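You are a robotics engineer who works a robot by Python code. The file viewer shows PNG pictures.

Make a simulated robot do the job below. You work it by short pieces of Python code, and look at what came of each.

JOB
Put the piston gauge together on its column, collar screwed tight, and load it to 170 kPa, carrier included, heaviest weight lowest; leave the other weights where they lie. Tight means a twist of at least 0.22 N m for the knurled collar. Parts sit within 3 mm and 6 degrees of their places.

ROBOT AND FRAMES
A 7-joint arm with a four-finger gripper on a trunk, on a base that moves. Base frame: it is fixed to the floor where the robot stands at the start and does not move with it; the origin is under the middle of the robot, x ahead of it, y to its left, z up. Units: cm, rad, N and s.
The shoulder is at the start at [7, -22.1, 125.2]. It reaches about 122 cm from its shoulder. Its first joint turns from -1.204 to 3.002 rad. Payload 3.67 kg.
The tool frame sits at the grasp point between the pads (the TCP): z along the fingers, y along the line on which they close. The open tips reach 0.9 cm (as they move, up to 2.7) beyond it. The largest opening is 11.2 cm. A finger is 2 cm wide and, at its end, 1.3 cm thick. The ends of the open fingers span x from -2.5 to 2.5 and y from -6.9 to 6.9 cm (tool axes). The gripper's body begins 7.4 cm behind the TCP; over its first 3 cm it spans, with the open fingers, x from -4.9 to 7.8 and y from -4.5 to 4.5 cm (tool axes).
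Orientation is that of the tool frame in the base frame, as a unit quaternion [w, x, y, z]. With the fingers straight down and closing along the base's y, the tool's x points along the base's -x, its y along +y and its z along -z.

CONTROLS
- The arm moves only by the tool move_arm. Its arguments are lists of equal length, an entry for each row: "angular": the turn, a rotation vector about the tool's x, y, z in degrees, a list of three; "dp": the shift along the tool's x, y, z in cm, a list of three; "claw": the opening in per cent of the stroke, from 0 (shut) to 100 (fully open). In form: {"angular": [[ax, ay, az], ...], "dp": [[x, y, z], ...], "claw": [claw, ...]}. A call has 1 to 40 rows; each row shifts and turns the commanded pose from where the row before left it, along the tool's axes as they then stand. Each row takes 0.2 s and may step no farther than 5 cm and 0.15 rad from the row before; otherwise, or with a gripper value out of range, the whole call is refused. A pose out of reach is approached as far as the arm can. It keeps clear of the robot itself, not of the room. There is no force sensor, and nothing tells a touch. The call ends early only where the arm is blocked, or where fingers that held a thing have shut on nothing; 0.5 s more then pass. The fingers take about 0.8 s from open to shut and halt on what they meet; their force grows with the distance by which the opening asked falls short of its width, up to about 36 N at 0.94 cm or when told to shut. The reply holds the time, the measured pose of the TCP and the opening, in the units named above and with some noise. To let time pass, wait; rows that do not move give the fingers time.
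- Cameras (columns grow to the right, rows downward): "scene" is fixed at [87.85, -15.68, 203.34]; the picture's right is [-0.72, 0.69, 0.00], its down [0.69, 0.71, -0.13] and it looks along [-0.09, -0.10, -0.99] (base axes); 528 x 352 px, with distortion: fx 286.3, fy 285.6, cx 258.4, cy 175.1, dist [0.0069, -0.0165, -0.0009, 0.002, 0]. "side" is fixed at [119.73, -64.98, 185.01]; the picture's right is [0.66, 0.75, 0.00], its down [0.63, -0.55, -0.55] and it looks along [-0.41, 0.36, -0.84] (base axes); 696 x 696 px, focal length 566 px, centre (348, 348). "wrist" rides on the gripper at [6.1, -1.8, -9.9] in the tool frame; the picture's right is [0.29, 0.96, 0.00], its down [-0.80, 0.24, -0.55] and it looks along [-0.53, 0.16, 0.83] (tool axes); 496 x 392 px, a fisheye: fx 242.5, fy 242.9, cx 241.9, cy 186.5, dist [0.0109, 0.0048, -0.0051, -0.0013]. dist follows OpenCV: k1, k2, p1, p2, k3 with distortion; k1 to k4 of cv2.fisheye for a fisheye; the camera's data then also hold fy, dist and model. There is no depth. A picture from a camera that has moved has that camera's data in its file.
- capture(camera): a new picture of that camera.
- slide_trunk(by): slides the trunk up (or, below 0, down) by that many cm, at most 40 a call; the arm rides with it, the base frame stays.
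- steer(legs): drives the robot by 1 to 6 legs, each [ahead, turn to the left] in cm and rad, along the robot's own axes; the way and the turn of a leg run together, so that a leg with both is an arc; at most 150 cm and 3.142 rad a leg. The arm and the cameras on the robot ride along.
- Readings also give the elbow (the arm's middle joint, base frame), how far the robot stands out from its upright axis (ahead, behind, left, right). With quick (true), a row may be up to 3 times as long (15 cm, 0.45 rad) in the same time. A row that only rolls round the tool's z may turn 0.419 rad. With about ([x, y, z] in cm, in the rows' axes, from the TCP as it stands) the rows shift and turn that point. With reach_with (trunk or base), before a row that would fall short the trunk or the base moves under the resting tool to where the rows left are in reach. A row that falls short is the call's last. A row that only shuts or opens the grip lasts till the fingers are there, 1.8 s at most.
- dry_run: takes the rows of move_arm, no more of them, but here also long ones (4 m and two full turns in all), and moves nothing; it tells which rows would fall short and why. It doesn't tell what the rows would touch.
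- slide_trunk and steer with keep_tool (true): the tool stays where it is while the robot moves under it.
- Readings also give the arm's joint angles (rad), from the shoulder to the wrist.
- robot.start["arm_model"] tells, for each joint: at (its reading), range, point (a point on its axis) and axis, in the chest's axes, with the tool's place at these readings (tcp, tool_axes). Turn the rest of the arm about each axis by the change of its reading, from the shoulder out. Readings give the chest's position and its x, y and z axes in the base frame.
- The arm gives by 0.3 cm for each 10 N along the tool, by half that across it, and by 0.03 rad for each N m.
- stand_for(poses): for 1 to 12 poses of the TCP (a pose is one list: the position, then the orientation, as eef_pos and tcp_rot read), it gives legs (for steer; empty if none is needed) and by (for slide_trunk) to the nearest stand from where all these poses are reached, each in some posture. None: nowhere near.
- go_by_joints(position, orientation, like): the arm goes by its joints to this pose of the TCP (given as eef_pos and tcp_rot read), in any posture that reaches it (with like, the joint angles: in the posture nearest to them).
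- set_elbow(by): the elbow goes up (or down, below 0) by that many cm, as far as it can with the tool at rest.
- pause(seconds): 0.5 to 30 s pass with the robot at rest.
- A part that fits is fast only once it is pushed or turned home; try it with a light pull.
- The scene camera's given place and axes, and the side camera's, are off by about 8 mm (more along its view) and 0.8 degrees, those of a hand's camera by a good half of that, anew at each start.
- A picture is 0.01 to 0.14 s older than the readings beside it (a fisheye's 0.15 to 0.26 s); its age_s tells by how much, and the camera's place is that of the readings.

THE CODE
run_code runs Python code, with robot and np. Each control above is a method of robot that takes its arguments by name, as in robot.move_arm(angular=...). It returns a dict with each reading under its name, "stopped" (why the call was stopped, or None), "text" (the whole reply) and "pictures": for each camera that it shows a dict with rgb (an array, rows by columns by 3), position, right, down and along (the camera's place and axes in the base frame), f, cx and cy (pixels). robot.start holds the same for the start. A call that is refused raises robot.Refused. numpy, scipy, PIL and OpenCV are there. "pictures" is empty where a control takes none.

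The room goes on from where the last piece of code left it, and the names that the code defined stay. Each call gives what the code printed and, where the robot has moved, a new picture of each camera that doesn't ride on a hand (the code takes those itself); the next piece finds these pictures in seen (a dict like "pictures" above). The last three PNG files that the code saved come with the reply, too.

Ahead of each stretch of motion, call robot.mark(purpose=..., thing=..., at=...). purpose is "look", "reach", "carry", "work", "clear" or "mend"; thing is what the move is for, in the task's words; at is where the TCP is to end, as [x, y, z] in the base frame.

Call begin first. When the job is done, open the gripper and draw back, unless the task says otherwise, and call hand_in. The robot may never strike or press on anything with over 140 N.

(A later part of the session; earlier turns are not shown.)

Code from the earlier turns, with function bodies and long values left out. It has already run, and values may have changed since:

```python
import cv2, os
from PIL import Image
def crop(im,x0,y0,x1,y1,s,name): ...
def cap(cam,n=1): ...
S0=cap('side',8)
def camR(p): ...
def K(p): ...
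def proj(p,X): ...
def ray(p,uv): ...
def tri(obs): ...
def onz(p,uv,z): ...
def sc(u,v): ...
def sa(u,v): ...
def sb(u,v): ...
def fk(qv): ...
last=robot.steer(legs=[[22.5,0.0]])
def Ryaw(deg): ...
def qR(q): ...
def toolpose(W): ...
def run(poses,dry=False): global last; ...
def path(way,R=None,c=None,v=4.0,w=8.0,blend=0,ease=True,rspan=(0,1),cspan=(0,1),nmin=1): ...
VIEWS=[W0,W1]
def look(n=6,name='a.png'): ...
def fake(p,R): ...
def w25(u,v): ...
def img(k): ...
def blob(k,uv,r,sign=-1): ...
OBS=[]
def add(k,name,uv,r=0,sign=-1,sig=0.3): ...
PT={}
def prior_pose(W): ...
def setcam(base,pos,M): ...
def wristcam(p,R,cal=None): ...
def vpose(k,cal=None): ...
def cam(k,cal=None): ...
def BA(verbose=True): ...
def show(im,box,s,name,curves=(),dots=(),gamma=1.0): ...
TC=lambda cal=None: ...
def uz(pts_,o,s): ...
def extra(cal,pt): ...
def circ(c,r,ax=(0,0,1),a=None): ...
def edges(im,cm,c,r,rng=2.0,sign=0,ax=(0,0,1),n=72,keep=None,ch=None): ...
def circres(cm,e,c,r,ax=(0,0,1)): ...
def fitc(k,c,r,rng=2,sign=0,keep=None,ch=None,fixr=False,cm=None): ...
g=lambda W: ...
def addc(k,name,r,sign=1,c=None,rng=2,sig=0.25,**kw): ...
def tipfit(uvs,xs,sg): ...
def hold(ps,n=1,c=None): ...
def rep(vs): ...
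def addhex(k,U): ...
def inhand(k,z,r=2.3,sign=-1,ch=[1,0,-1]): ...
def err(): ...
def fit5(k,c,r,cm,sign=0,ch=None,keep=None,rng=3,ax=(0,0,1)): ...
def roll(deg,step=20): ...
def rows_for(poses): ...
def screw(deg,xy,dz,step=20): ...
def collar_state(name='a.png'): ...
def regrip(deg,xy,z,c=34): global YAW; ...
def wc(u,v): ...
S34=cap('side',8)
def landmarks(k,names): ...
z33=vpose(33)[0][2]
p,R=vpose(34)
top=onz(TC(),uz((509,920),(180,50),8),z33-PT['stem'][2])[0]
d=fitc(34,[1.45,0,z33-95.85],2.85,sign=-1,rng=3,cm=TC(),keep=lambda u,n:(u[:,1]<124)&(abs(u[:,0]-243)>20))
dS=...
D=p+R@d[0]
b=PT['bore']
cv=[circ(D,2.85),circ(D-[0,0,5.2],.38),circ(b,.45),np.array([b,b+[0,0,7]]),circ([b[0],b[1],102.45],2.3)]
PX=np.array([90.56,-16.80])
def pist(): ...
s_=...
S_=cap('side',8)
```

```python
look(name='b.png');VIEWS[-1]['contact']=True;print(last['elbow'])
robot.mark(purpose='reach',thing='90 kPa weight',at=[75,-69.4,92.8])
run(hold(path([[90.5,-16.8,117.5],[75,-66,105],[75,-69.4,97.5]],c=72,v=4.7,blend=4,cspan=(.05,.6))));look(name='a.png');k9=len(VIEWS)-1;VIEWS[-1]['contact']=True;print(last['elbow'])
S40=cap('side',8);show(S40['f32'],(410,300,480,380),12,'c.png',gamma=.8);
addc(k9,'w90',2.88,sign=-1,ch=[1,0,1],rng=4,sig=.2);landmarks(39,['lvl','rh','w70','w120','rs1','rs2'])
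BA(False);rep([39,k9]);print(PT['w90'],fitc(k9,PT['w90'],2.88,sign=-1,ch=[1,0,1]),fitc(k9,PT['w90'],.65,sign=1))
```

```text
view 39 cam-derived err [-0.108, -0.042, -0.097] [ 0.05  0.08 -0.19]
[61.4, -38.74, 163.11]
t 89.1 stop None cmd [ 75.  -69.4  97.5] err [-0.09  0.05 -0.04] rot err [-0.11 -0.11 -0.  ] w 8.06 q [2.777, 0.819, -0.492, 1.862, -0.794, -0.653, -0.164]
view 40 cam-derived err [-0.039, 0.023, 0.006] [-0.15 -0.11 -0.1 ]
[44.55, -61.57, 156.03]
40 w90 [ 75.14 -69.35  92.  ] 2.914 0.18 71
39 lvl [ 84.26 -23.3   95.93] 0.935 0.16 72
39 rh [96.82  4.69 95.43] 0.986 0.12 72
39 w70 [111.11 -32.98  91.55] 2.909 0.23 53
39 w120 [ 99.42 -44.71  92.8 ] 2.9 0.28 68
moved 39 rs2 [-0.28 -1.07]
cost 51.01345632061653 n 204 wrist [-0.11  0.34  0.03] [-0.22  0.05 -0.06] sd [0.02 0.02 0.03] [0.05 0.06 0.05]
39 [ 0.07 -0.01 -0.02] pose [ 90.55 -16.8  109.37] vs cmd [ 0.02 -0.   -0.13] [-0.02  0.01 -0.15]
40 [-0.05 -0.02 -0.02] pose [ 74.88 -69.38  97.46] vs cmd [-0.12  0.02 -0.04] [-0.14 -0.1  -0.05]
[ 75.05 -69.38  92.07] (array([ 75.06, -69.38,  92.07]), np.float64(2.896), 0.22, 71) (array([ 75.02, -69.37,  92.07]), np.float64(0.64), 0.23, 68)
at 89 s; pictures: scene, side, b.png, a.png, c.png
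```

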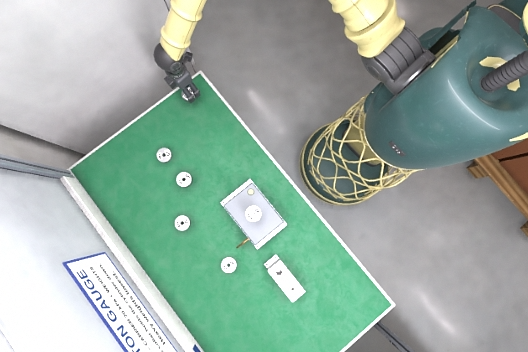

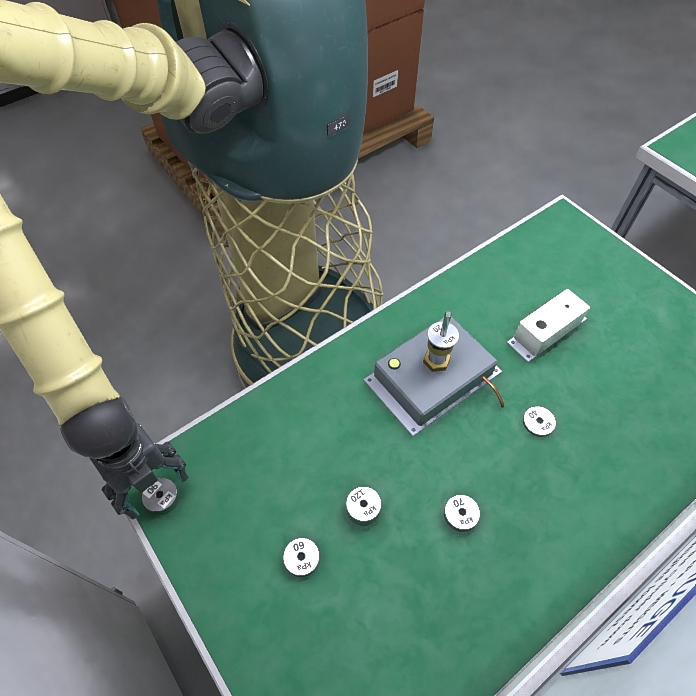

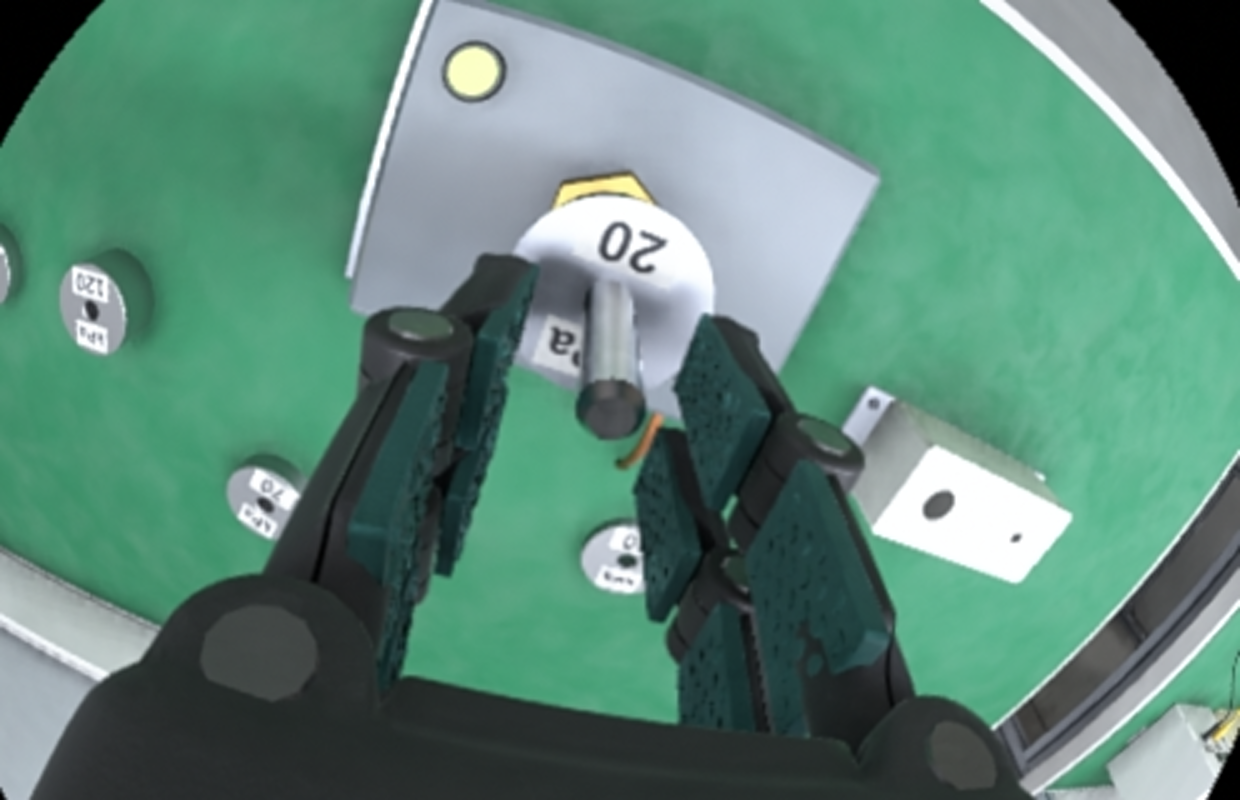

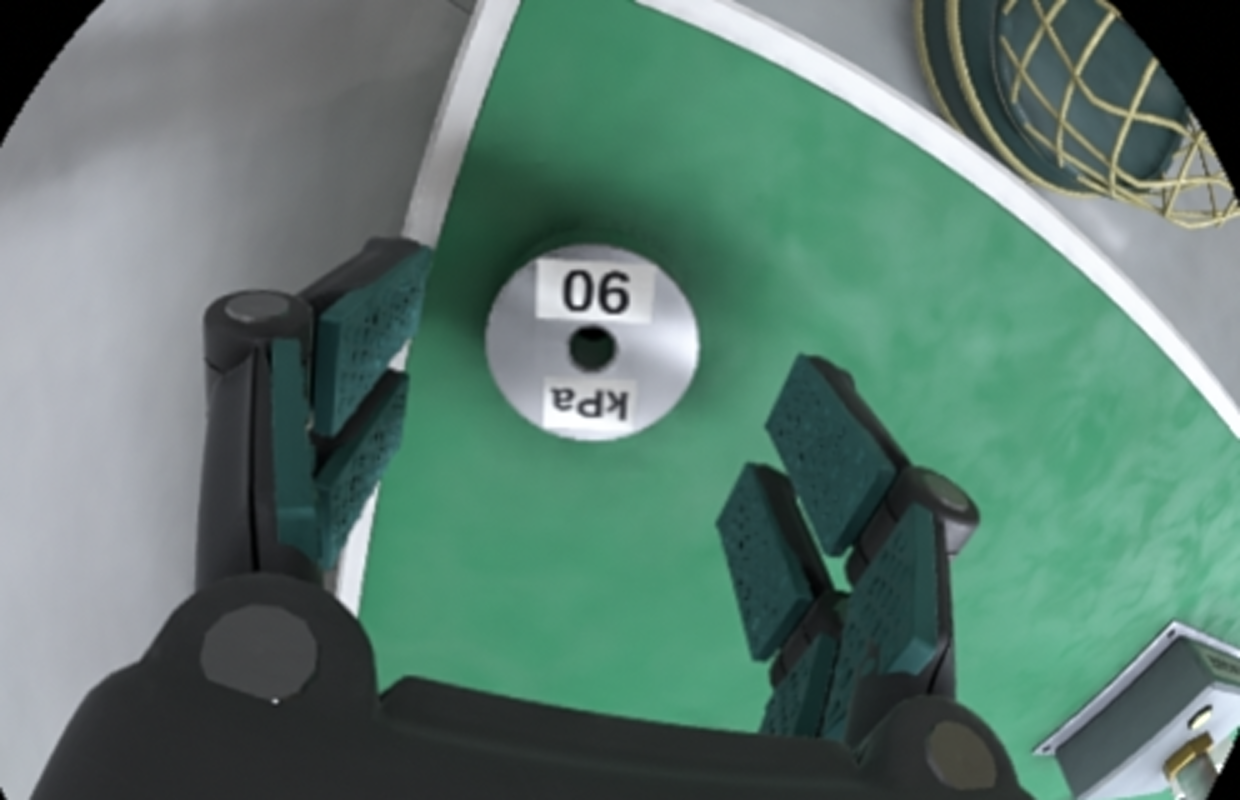

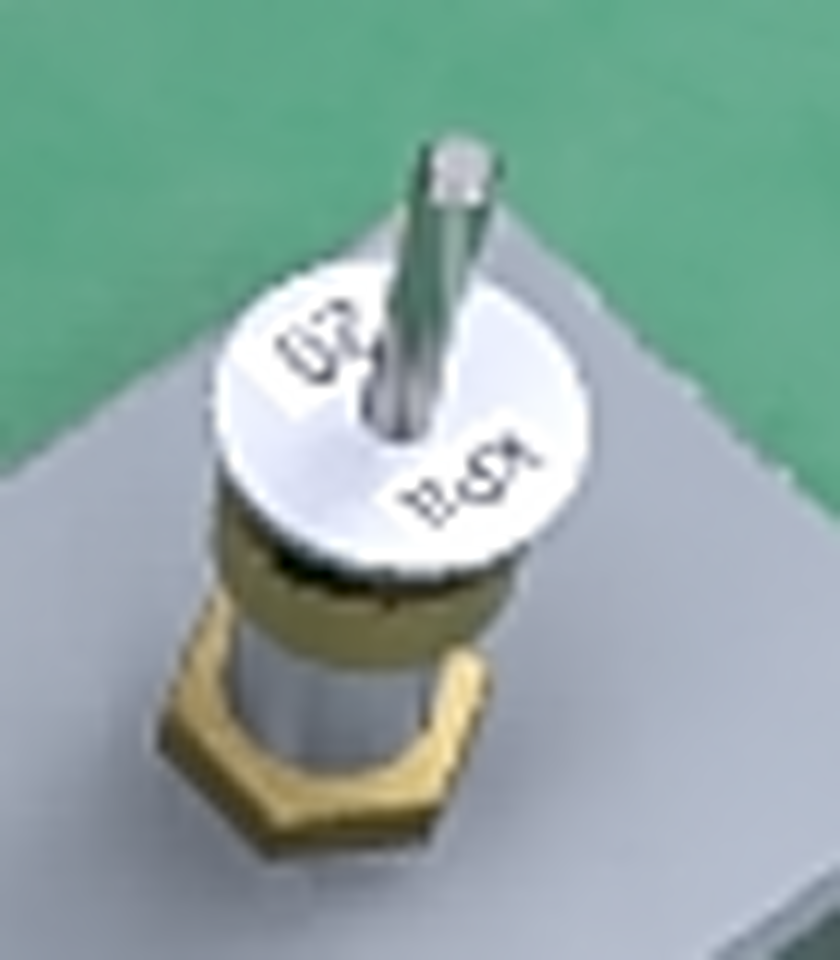

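```python
OBS[:]=[o for o in OBS if not(o[0]==39 and o[1] in('rs2','w70'))]
robot.mark(purpose='reach',thing='90 kPa weight',at=[75.14,-69.39,92.8])
run(hold(hold(path([[75.14,-69.39,92.8]],v=2),1,c=40)));look(name='b.png');VIEWS[-1]['contact']=True
kg=len(VIEWS)-1;zw=vpose(kg)[0][2]-PT['w90'][2];print(zw,fit5(kg,[0,0,zw],2.89,TC(),sign=-1,ch=[1,0,1]))
if 5.3<last['width']<6.1:
    robot.mark(purpose='carry',thing='90 kPa weight',at=[89.12,-16.8,107.3])
    run(hold(path([[75.14,-69.39,101],[85,-33,116.5],[89.12,-16.78,116.5],[89.12,-16.78,114.4]],v=4,blend=5),2));look(name='a.png');kh=len(VIEWS)-1;VIEWS[-1]['contact']=True
    print(fit5(kh,[0,0,zw],2.89,TC(),sign=0))
    S42=cap('side',8);show(S42['f32'],(410,280,490,380),11,'c.png',gamma=.8);
```

```text
t 91.0 stop None cmd [ 75.14 -69.39  92.8 ] err [-0.05  0.1   0.  ] rot err [-0.11 -0.11 -0.  ] w 5.67 q [2.677, 0.845, -0.461, 1.845, -0.808, -0.585, -0.15]
view 41 cam-derived err [-0.231, -0.08, 0.204] [ 0.03 -0.03 -0.14]
0.8353366666319317 (array([-0.05, -0.02,  0.76]), array([-0.35,  0.31]), 0.24, 139)
t 96.4 stop None cmd [ 89.12 -16.78 114.4 ] err [ 0.    0.08 -0.11] rot err [-0.11 -0.11 -0.  ] w 5.67 q [2.663, 0.147, 0.232, 1.981, -0.351, -0.745, 0.401]
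view 42 cam-derived err [-0.012, 0.091, 0.036] [-0.14 -0.09 -0.05]
(array([-0.13,  0.02,  0.79]), array([ 0.66, -0.72]), 0.2, 140)
at 96 s; pictures: scene, side, b.png, a.png, c.png
```

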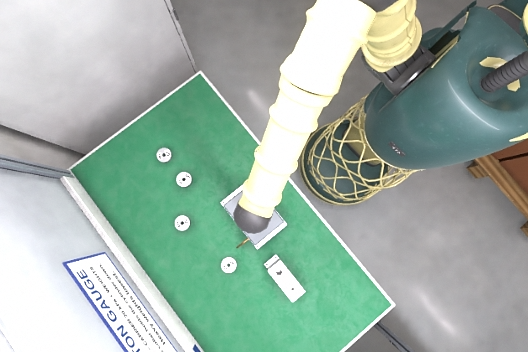

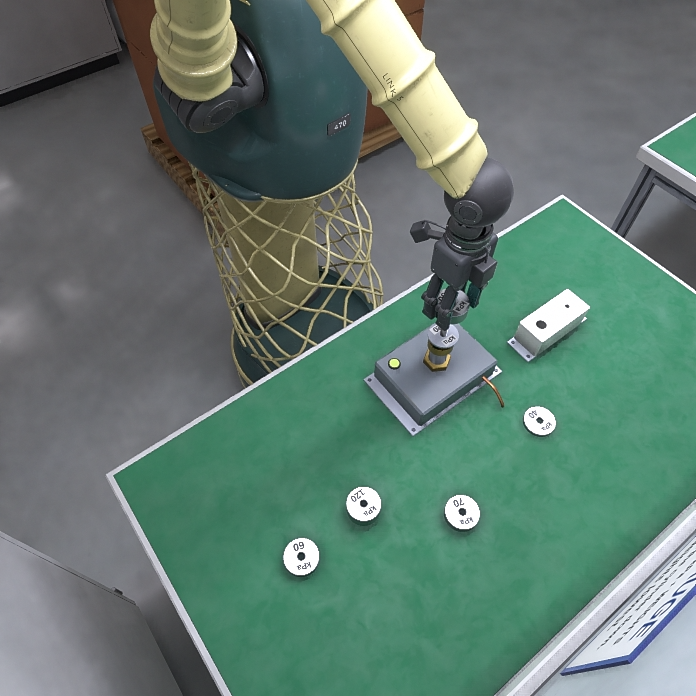

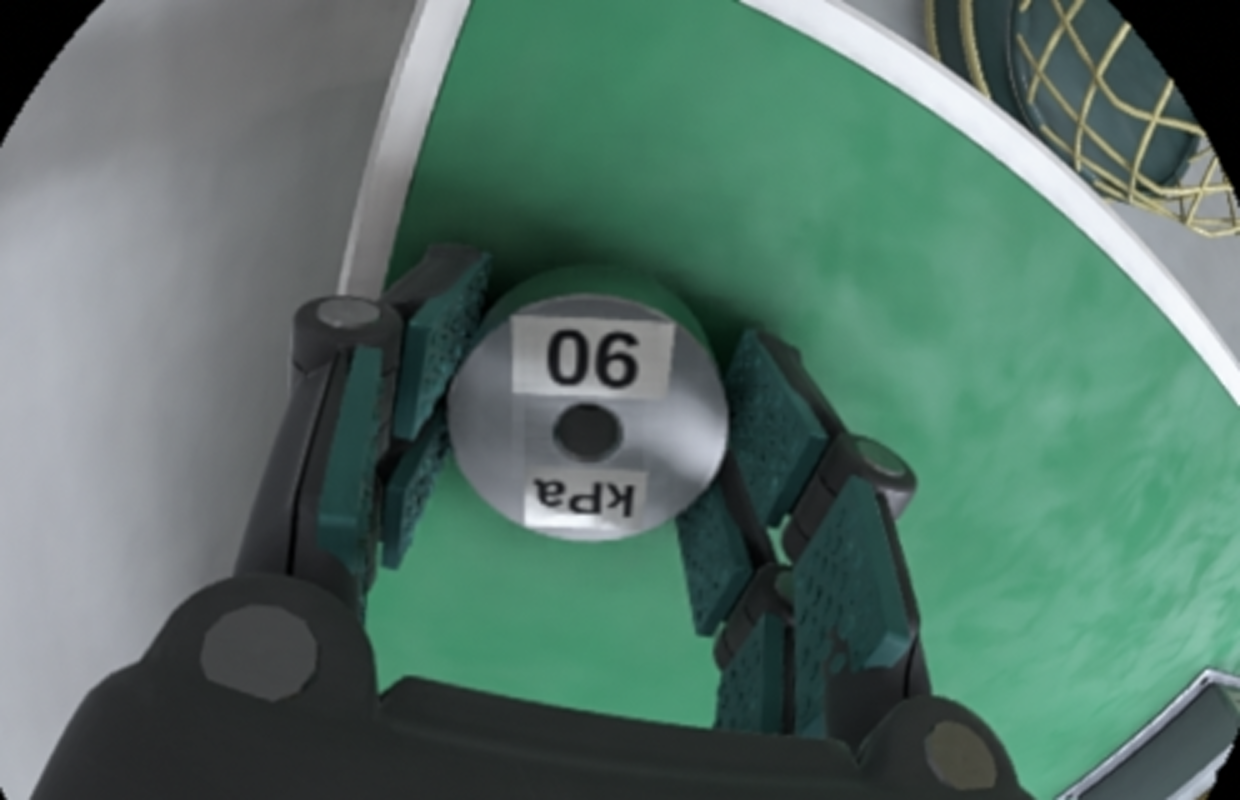

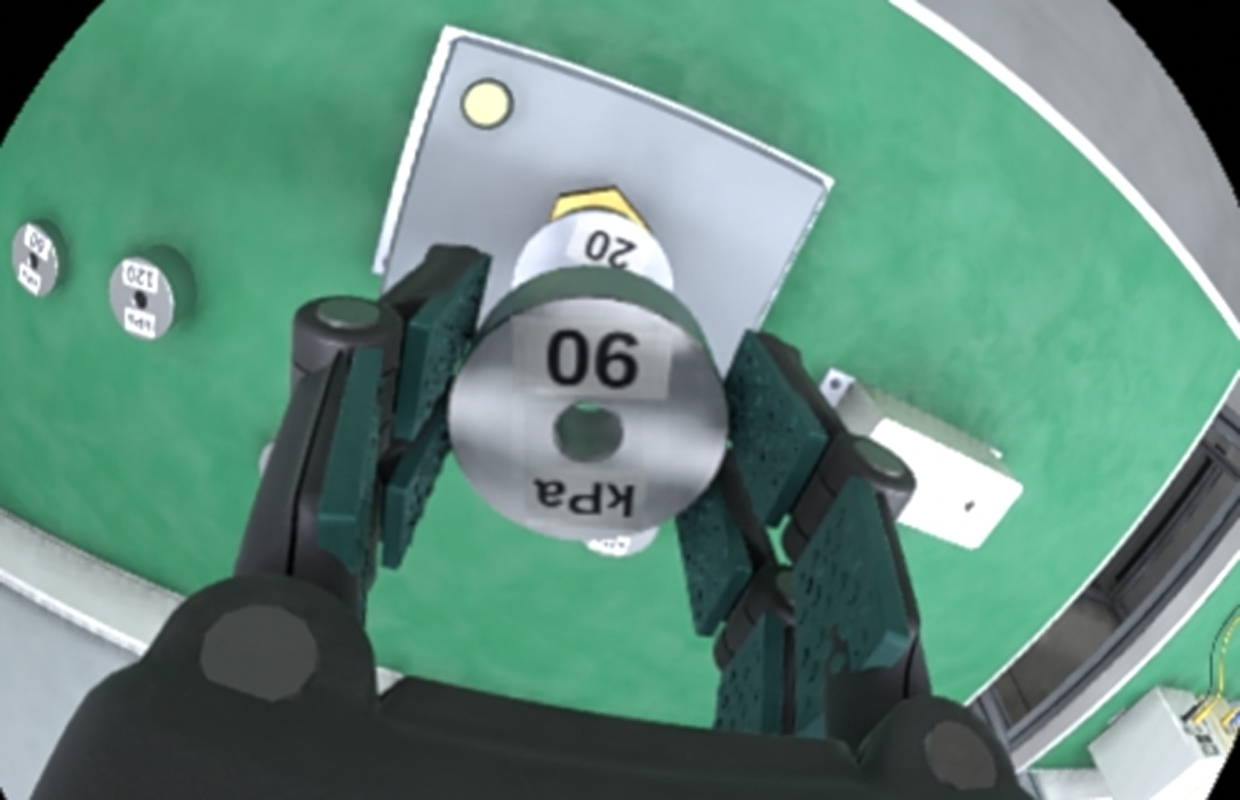

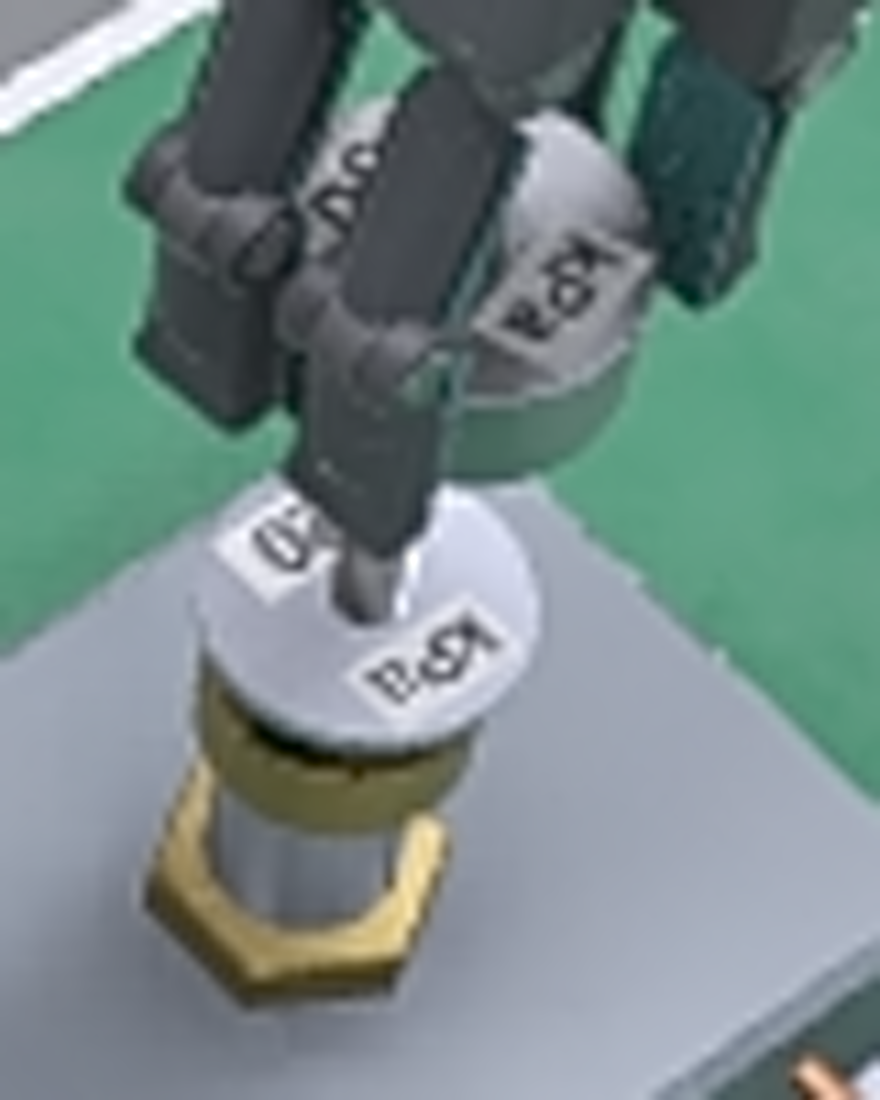

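```python
landmarks(42,['lvl','w120','w60','rs1'])
PT['disc']=np.array([89.12,-16.8,104.4])
def sidefit(S,*a,**kw):
    old=S0['f32'];S0['f32']=S['f32']
    try: return addc('S',*a,**kw)
    finally: S0['f32']=old
sidefit(S40,'disc',2.72,sign=-1,rng=2,sig=.2)
addc(42,'disc',2.72,sign=-1,ch=[0,0,1],rng=2.5,keep=lambda u,n:u[:,1]<112,fixr=True)
addc(39,'disc',2.72,sign=-1,ch=[0,0,1],rng=2.5,keep=lambda u,n:(u[:,1]<98)|((u[:,0]>260)&(u[:,1]<122)),fixr=True)
add('S','top',uz((463,163),(410,300),12));add(39,'top',w25(611,415))
BA(False);rep([39,42]);print([(o[1],proj(cam(42),PT[o[1]])[0]-o[2]) for o in OBS if o[0]==42]);print(PT['bore'],PT['disc'],PT['top'])
p,R=vpose(42);h=fitc(42,[0,0,.78],.67,sign=1,cm=TC());o=fitc(42,[0,0,.78],2.89,sign=-1,ch=[1,0,1],cm=TC(),rng=3);print(h,o,p+R@h[0])
print(fitc(39,PT['top']-[0,0,.3],.58,sign=1,ch=[0,1,0],keep=lambda u,n:n[:,1]>-.2))
t=PT['top'];cv=[circ(t,.4),circ(t-[0,0,.3],.58),circ(PT['disc'],2.72),circ(PT['disc'],.58)]
show(VIEWS[39]['f32'],(195,65,295,185),9,'a.png',[proj(cam(39),x) for x in cv],gamma=.7);
W_=p+R@h[0];cv2_=cv+[circ(W_,2.89),circ(W_-[0,0,2.25],2.89),circ(W_,.66)]
show(VIEWS[42]['f32'],(170,70,305,225),7,'b.png',[proj(cam(42),x) for x in cv2_],gamma=.7);
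a=show(S40['f32'],(422,285,475,355),13,None,[proj(cam('S'),x) for x in cv],gamma=.8);b=show(S42['f32'],(422,285,475,355),13,None,[proj(cam('S'),x) for x in cv2_],gamma=.8);Image.fromarray(np.hstack([a,b])).save('c.png')
```

```text
42 lvl [ 84.24 -23.32  95.93] 0.955 0.09 72
42 w120 [ 99.38 -44.71  92.83] 2.896 0.26 64
42 w60 [ 98.74 -57.68  91.31] 2.888 0.28 70
S disc [ 89.15 -16.8  104.4 ] 2.734 0.12 69
42 disc [ 89.05 -16.81 104.4 ] 2.72 0.14 32
39 disc [ 89.15 -16.78 104.4 ] 2.72 0.2 30
cost 49.286127556289614 n 212 wrist [-0.11  0.34  0.03] [-0.22  0.04 -0.04] sd [0.02 0.02 0.03] [0.05 0.06 0.05]
39 [ 0.06 -0.01 -0.04] pose [ 90.54 -16.81 109.36] vs cmd [ 0.01 -0.01 -0.14] [-0.04  0.02 -0.15]
42 [ 0.07  0.01 -0.01] pose [ 89.19 -16.68 114.36] vs cmd [ 0.07  0.1  -0.04] [-0.1  -0.14 -0.06]
[('lvl', array([-0.02,  0.14])), ('w120', array([ 0.1 , -0.04])), ('w60', array([-0.01, -0.13])), ('rs1', array([-0.08,  0.14])), ('disc', array([0.  , 0.02]))]
[ 89.09 -16.79 103.92] [ 89.14 -16.79 104.38] [ 89.15 -16.78 110.43]
(array([-0.11,  0.  ,  0.78]), np.float64(0.719), 0.19, 64) (array([-0.12,  0.01,  0.78]), np.float64(2.875), 0.24, 64) [ 89.3  -16.68 113.58]
(array([ 89.2 , -16.77, 110.13]), np.float64(0.602), 0.2, 41)
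at 96 s; pictures: a.png, b.png, c.png
```

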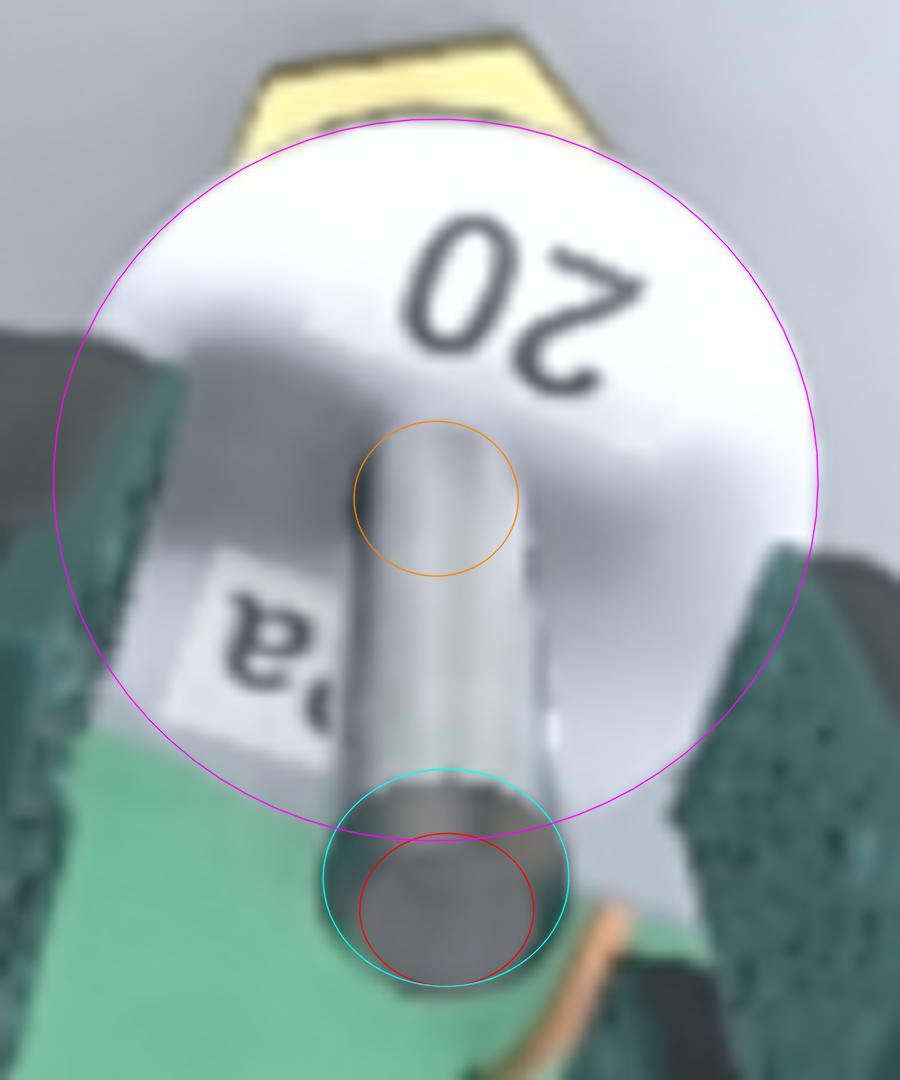

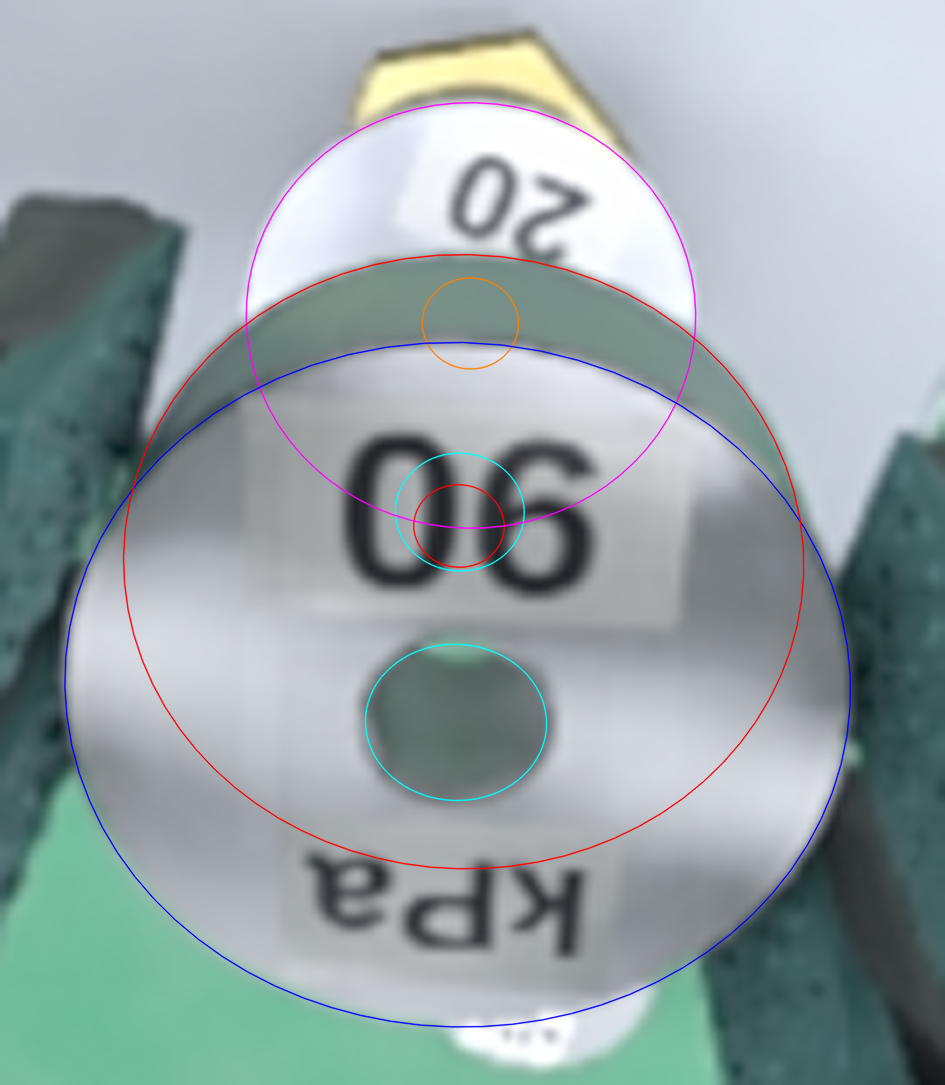

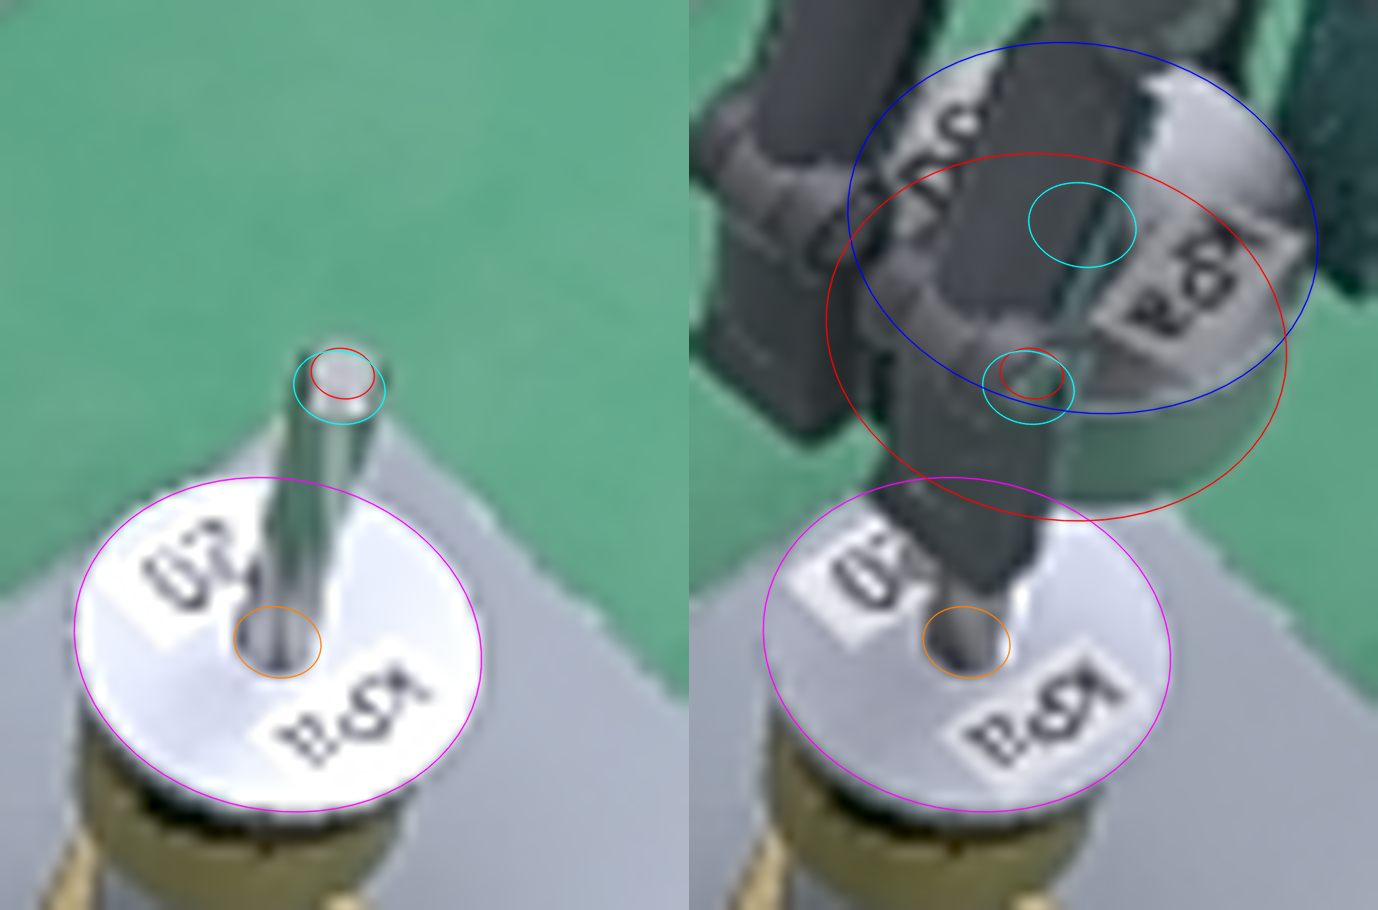

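```python
def wchk(ref,name='a.png'):
    look(name=name);k=len(VIEWS)-1;VIEWS[k]['contact']=True
    f=fit5(k,ref,2.89,TC(),sign=0);print('err',*err(),f);return f
WX=np.array([89.01,-16.88])
robot.mark(purpose='carry',thing='90 kPa weight',at=[*WX,107.2])
run(hold(path([[*WX,113.9],[*WX,112.6]],v=.6,blend=.25)));f=wchk([-.12,0,.79],'b.png')
if err()[0][2]<0.2 and np.all(abs(f[1])<3) and abs(f[0][2]-.79)<.15:
    run(hold(path([[*WX,107.2]],v=1.4)));f=wchk([-.12,0,.79])
S_=cap('side',8);show(S_['f32'],(410,290,480,380),12,'c.png',gamma=.8);
```

```text
t 97.6 stop None cmd [ 89.01 -16.88 112.6 ] err [-0.04  0.08  0.07] rot err [-0.11 -0.11 -0.  ] w 5.67 q [2.641, 0.15, 0.232, 1.993, -0.372, -0.716, 0.419]
view 43 cam-derived err [-0.085, 0.11, 0.081] [-0.03 -0.12 -0.13]
err [-0.06  0.09  0.08] [-0.07 -0.12 -0.07] (array([-0.12,  0.02,  0.78]), array([ 1.  , -0.65]), 0.23, 138)
t 99.1 stop None cmd [ 89.01 -16.88 107.2 ] err [0.03 0.2  0.13] rot err [ 0.   -0.23 -0.  ] w 5.67 q [2.566, 0.124, 0.211, 2.007, -0.384, -0.616, 0.426]
view 44 cam-derived err [0.002, 0.207, 0.246] [-0.01 -0.24 -0.01]
err [0.02 0.2  0.19] [-0.   -0.24 -0.01] (array([-0.12,  0.01,  0.78]), array([ 0.71, -0.66]), 0.25, 129)
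at 99 s; pictures: scene, side, b.png, a.png, c.png
```

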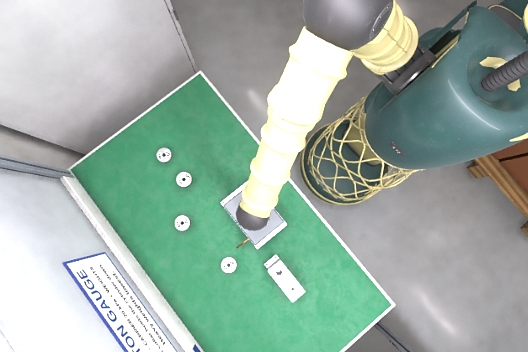

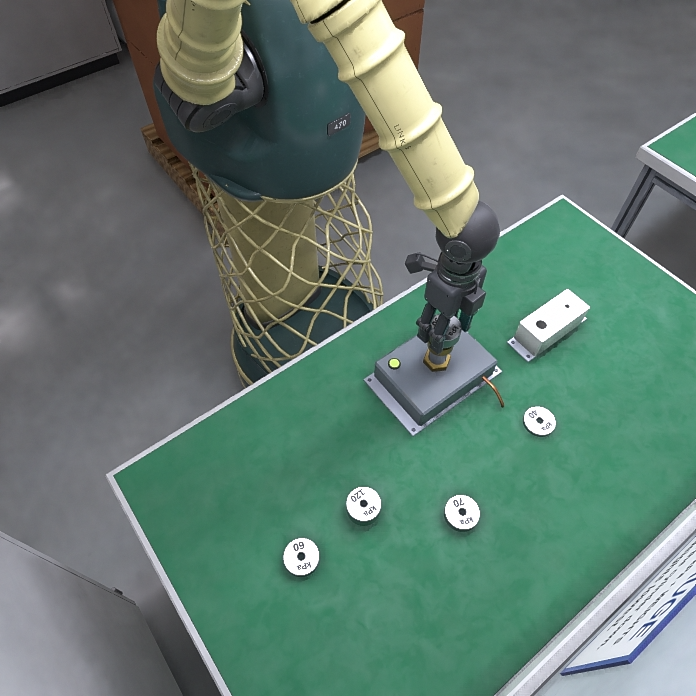

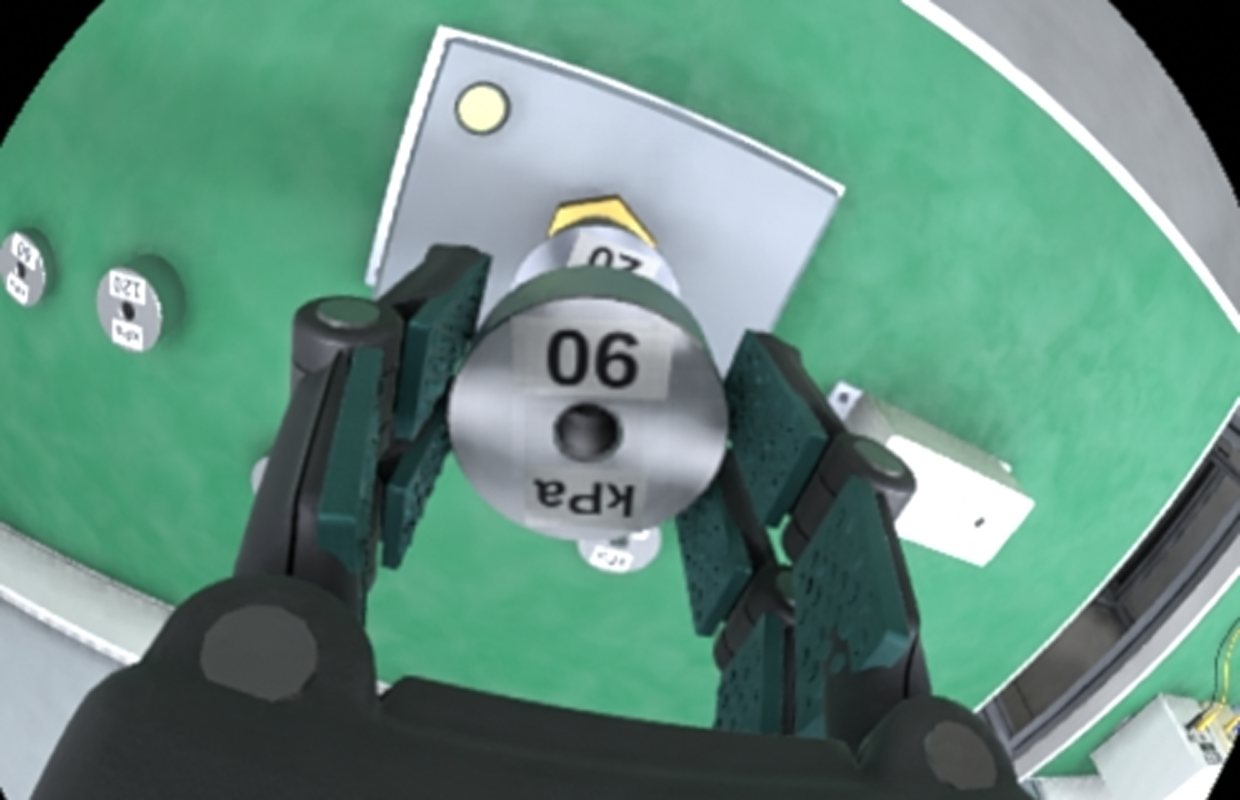

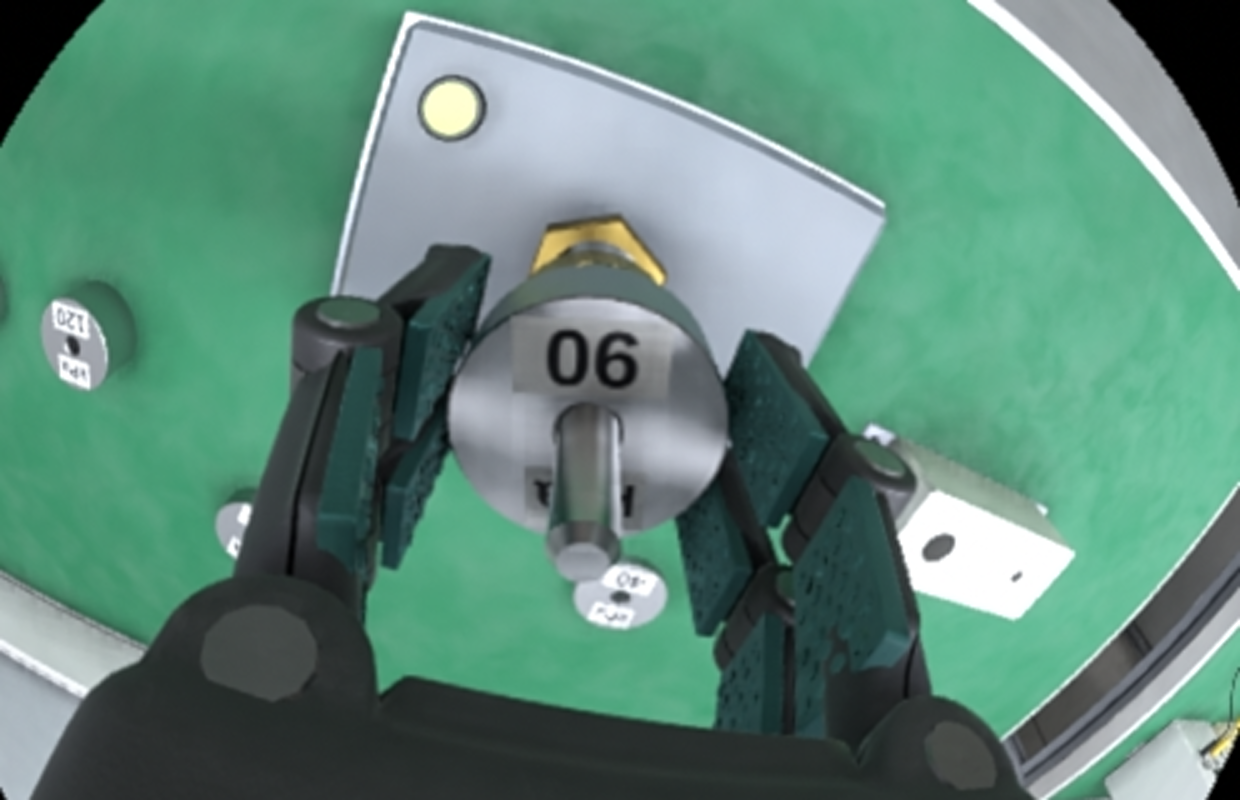

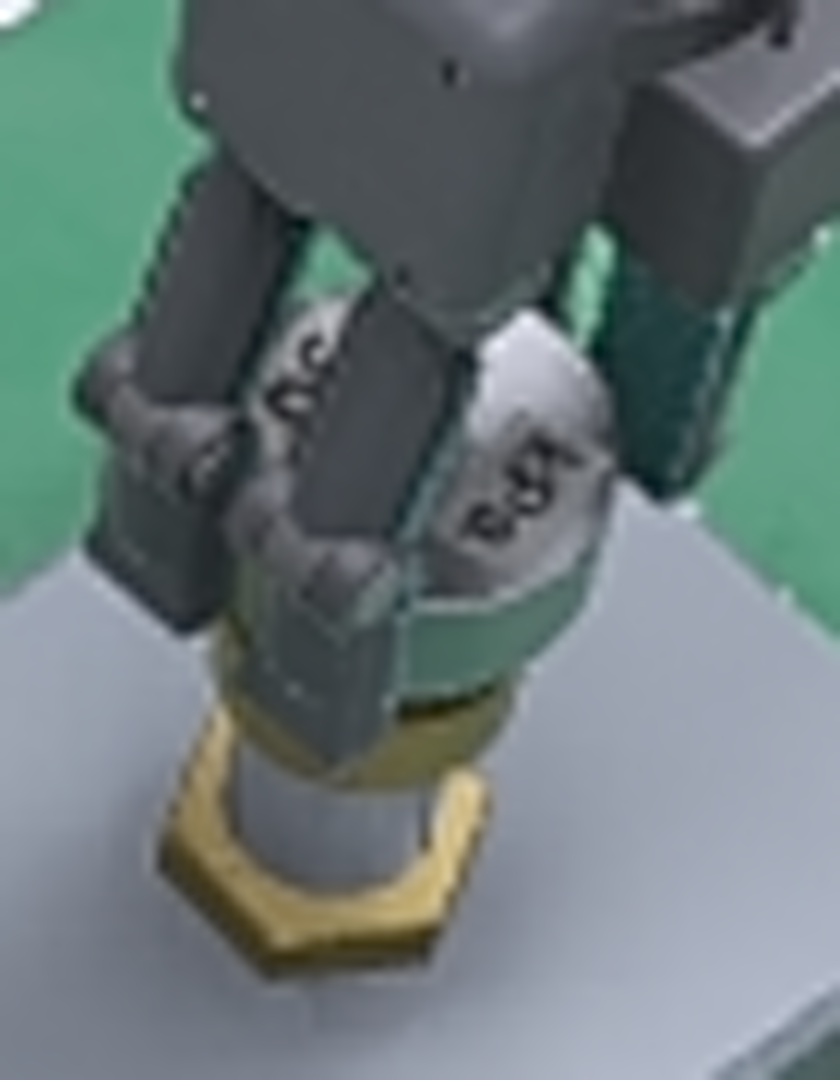

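```python
robot.mark(purpose='clear',thing='90 kPa weight',at=[*WX,115])
run(hold(hold([],1,c=72)));look(name='b.png');VIEWS[-1]['contact']=True;kr=len(VIEWS)-1
robot.mark(purpose='reach',thing='60 kPa weight',at=[98.77,-57.63,92.6])
run(hold(path([[*WX,118.5],[98.77,-55,104],[98.77,-57.68,97]],v=4.7,blend=4)));look(name='a.png');k6=len(VIEWS)-1;VIEWS[-1]['contact']=True
S46=cap('side',8);show(S46['f32'],(410,300,480,380),12,'c.png',gamma=.8);
addc(k6,'w60',2.88,sign=-1,ch=[1,0,1],rng=4,sig=.2)
BA(False);rep([k6]);print(PT['w60'],fitc(k6,PT['w60'],2.88,sign=-1,ch=[1,0,1]),fitc(k6,PT['w60'],.65,sign=1))
```

```text
t 99.9 stop None cmd [ 89.01 -16.88 107.2 ] err [ 0.01  0.22 -0.07] rot err [ 0.   -0.23 -0.  ] w 8.05 q [2.562, 0.122, 0.209, 2.007, -0.384, -0.611, 0.428]
view 45 cam-derived err [0.079, 0.187, -0.139] [ 0.01 -0.1  -0.05]
t 103.9 stop None cmd [ 98.77 -57.68  97.  ] err [ 0.04 -0.08  0.  ] rot err [ 0.11 -0.11 -0.  ] w 8.05 q [2.309, 0.625, -0.016, 1.503, -0.569, -0.784, -0.079]
view 46 cam-derived err [0.005, 0.097, -0.011] [ 0.02 -0.08 -0.06]
46 w60 [ 98.74 -57.79  91.31] 2.832 0.19 72
cost 51.69050355452303 n 214 wrist [-0.11  0.35  0.03] [-0.21  0.04 -0.02] sd [0.02 0.02 0.03] [0.05 0.06 0.05]
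46 [0.01 0.1  0.01] pose [ 98.8  -57.57  97.  ] vs cmd [0.03 0.11 0.  ] [ 0.08 -0.1  -0.03]
[ 98.75 -57.67  91.31] (array([ 98.75, -57.68,  91.31]), np.float64(2.835), 0.2, 72) (array([ 98.71, -57.65,  91.31]), np.float64(0.616), 0.19, 72)
at 104 s; pictures: scene, side, b.png, a.png, c.png
```

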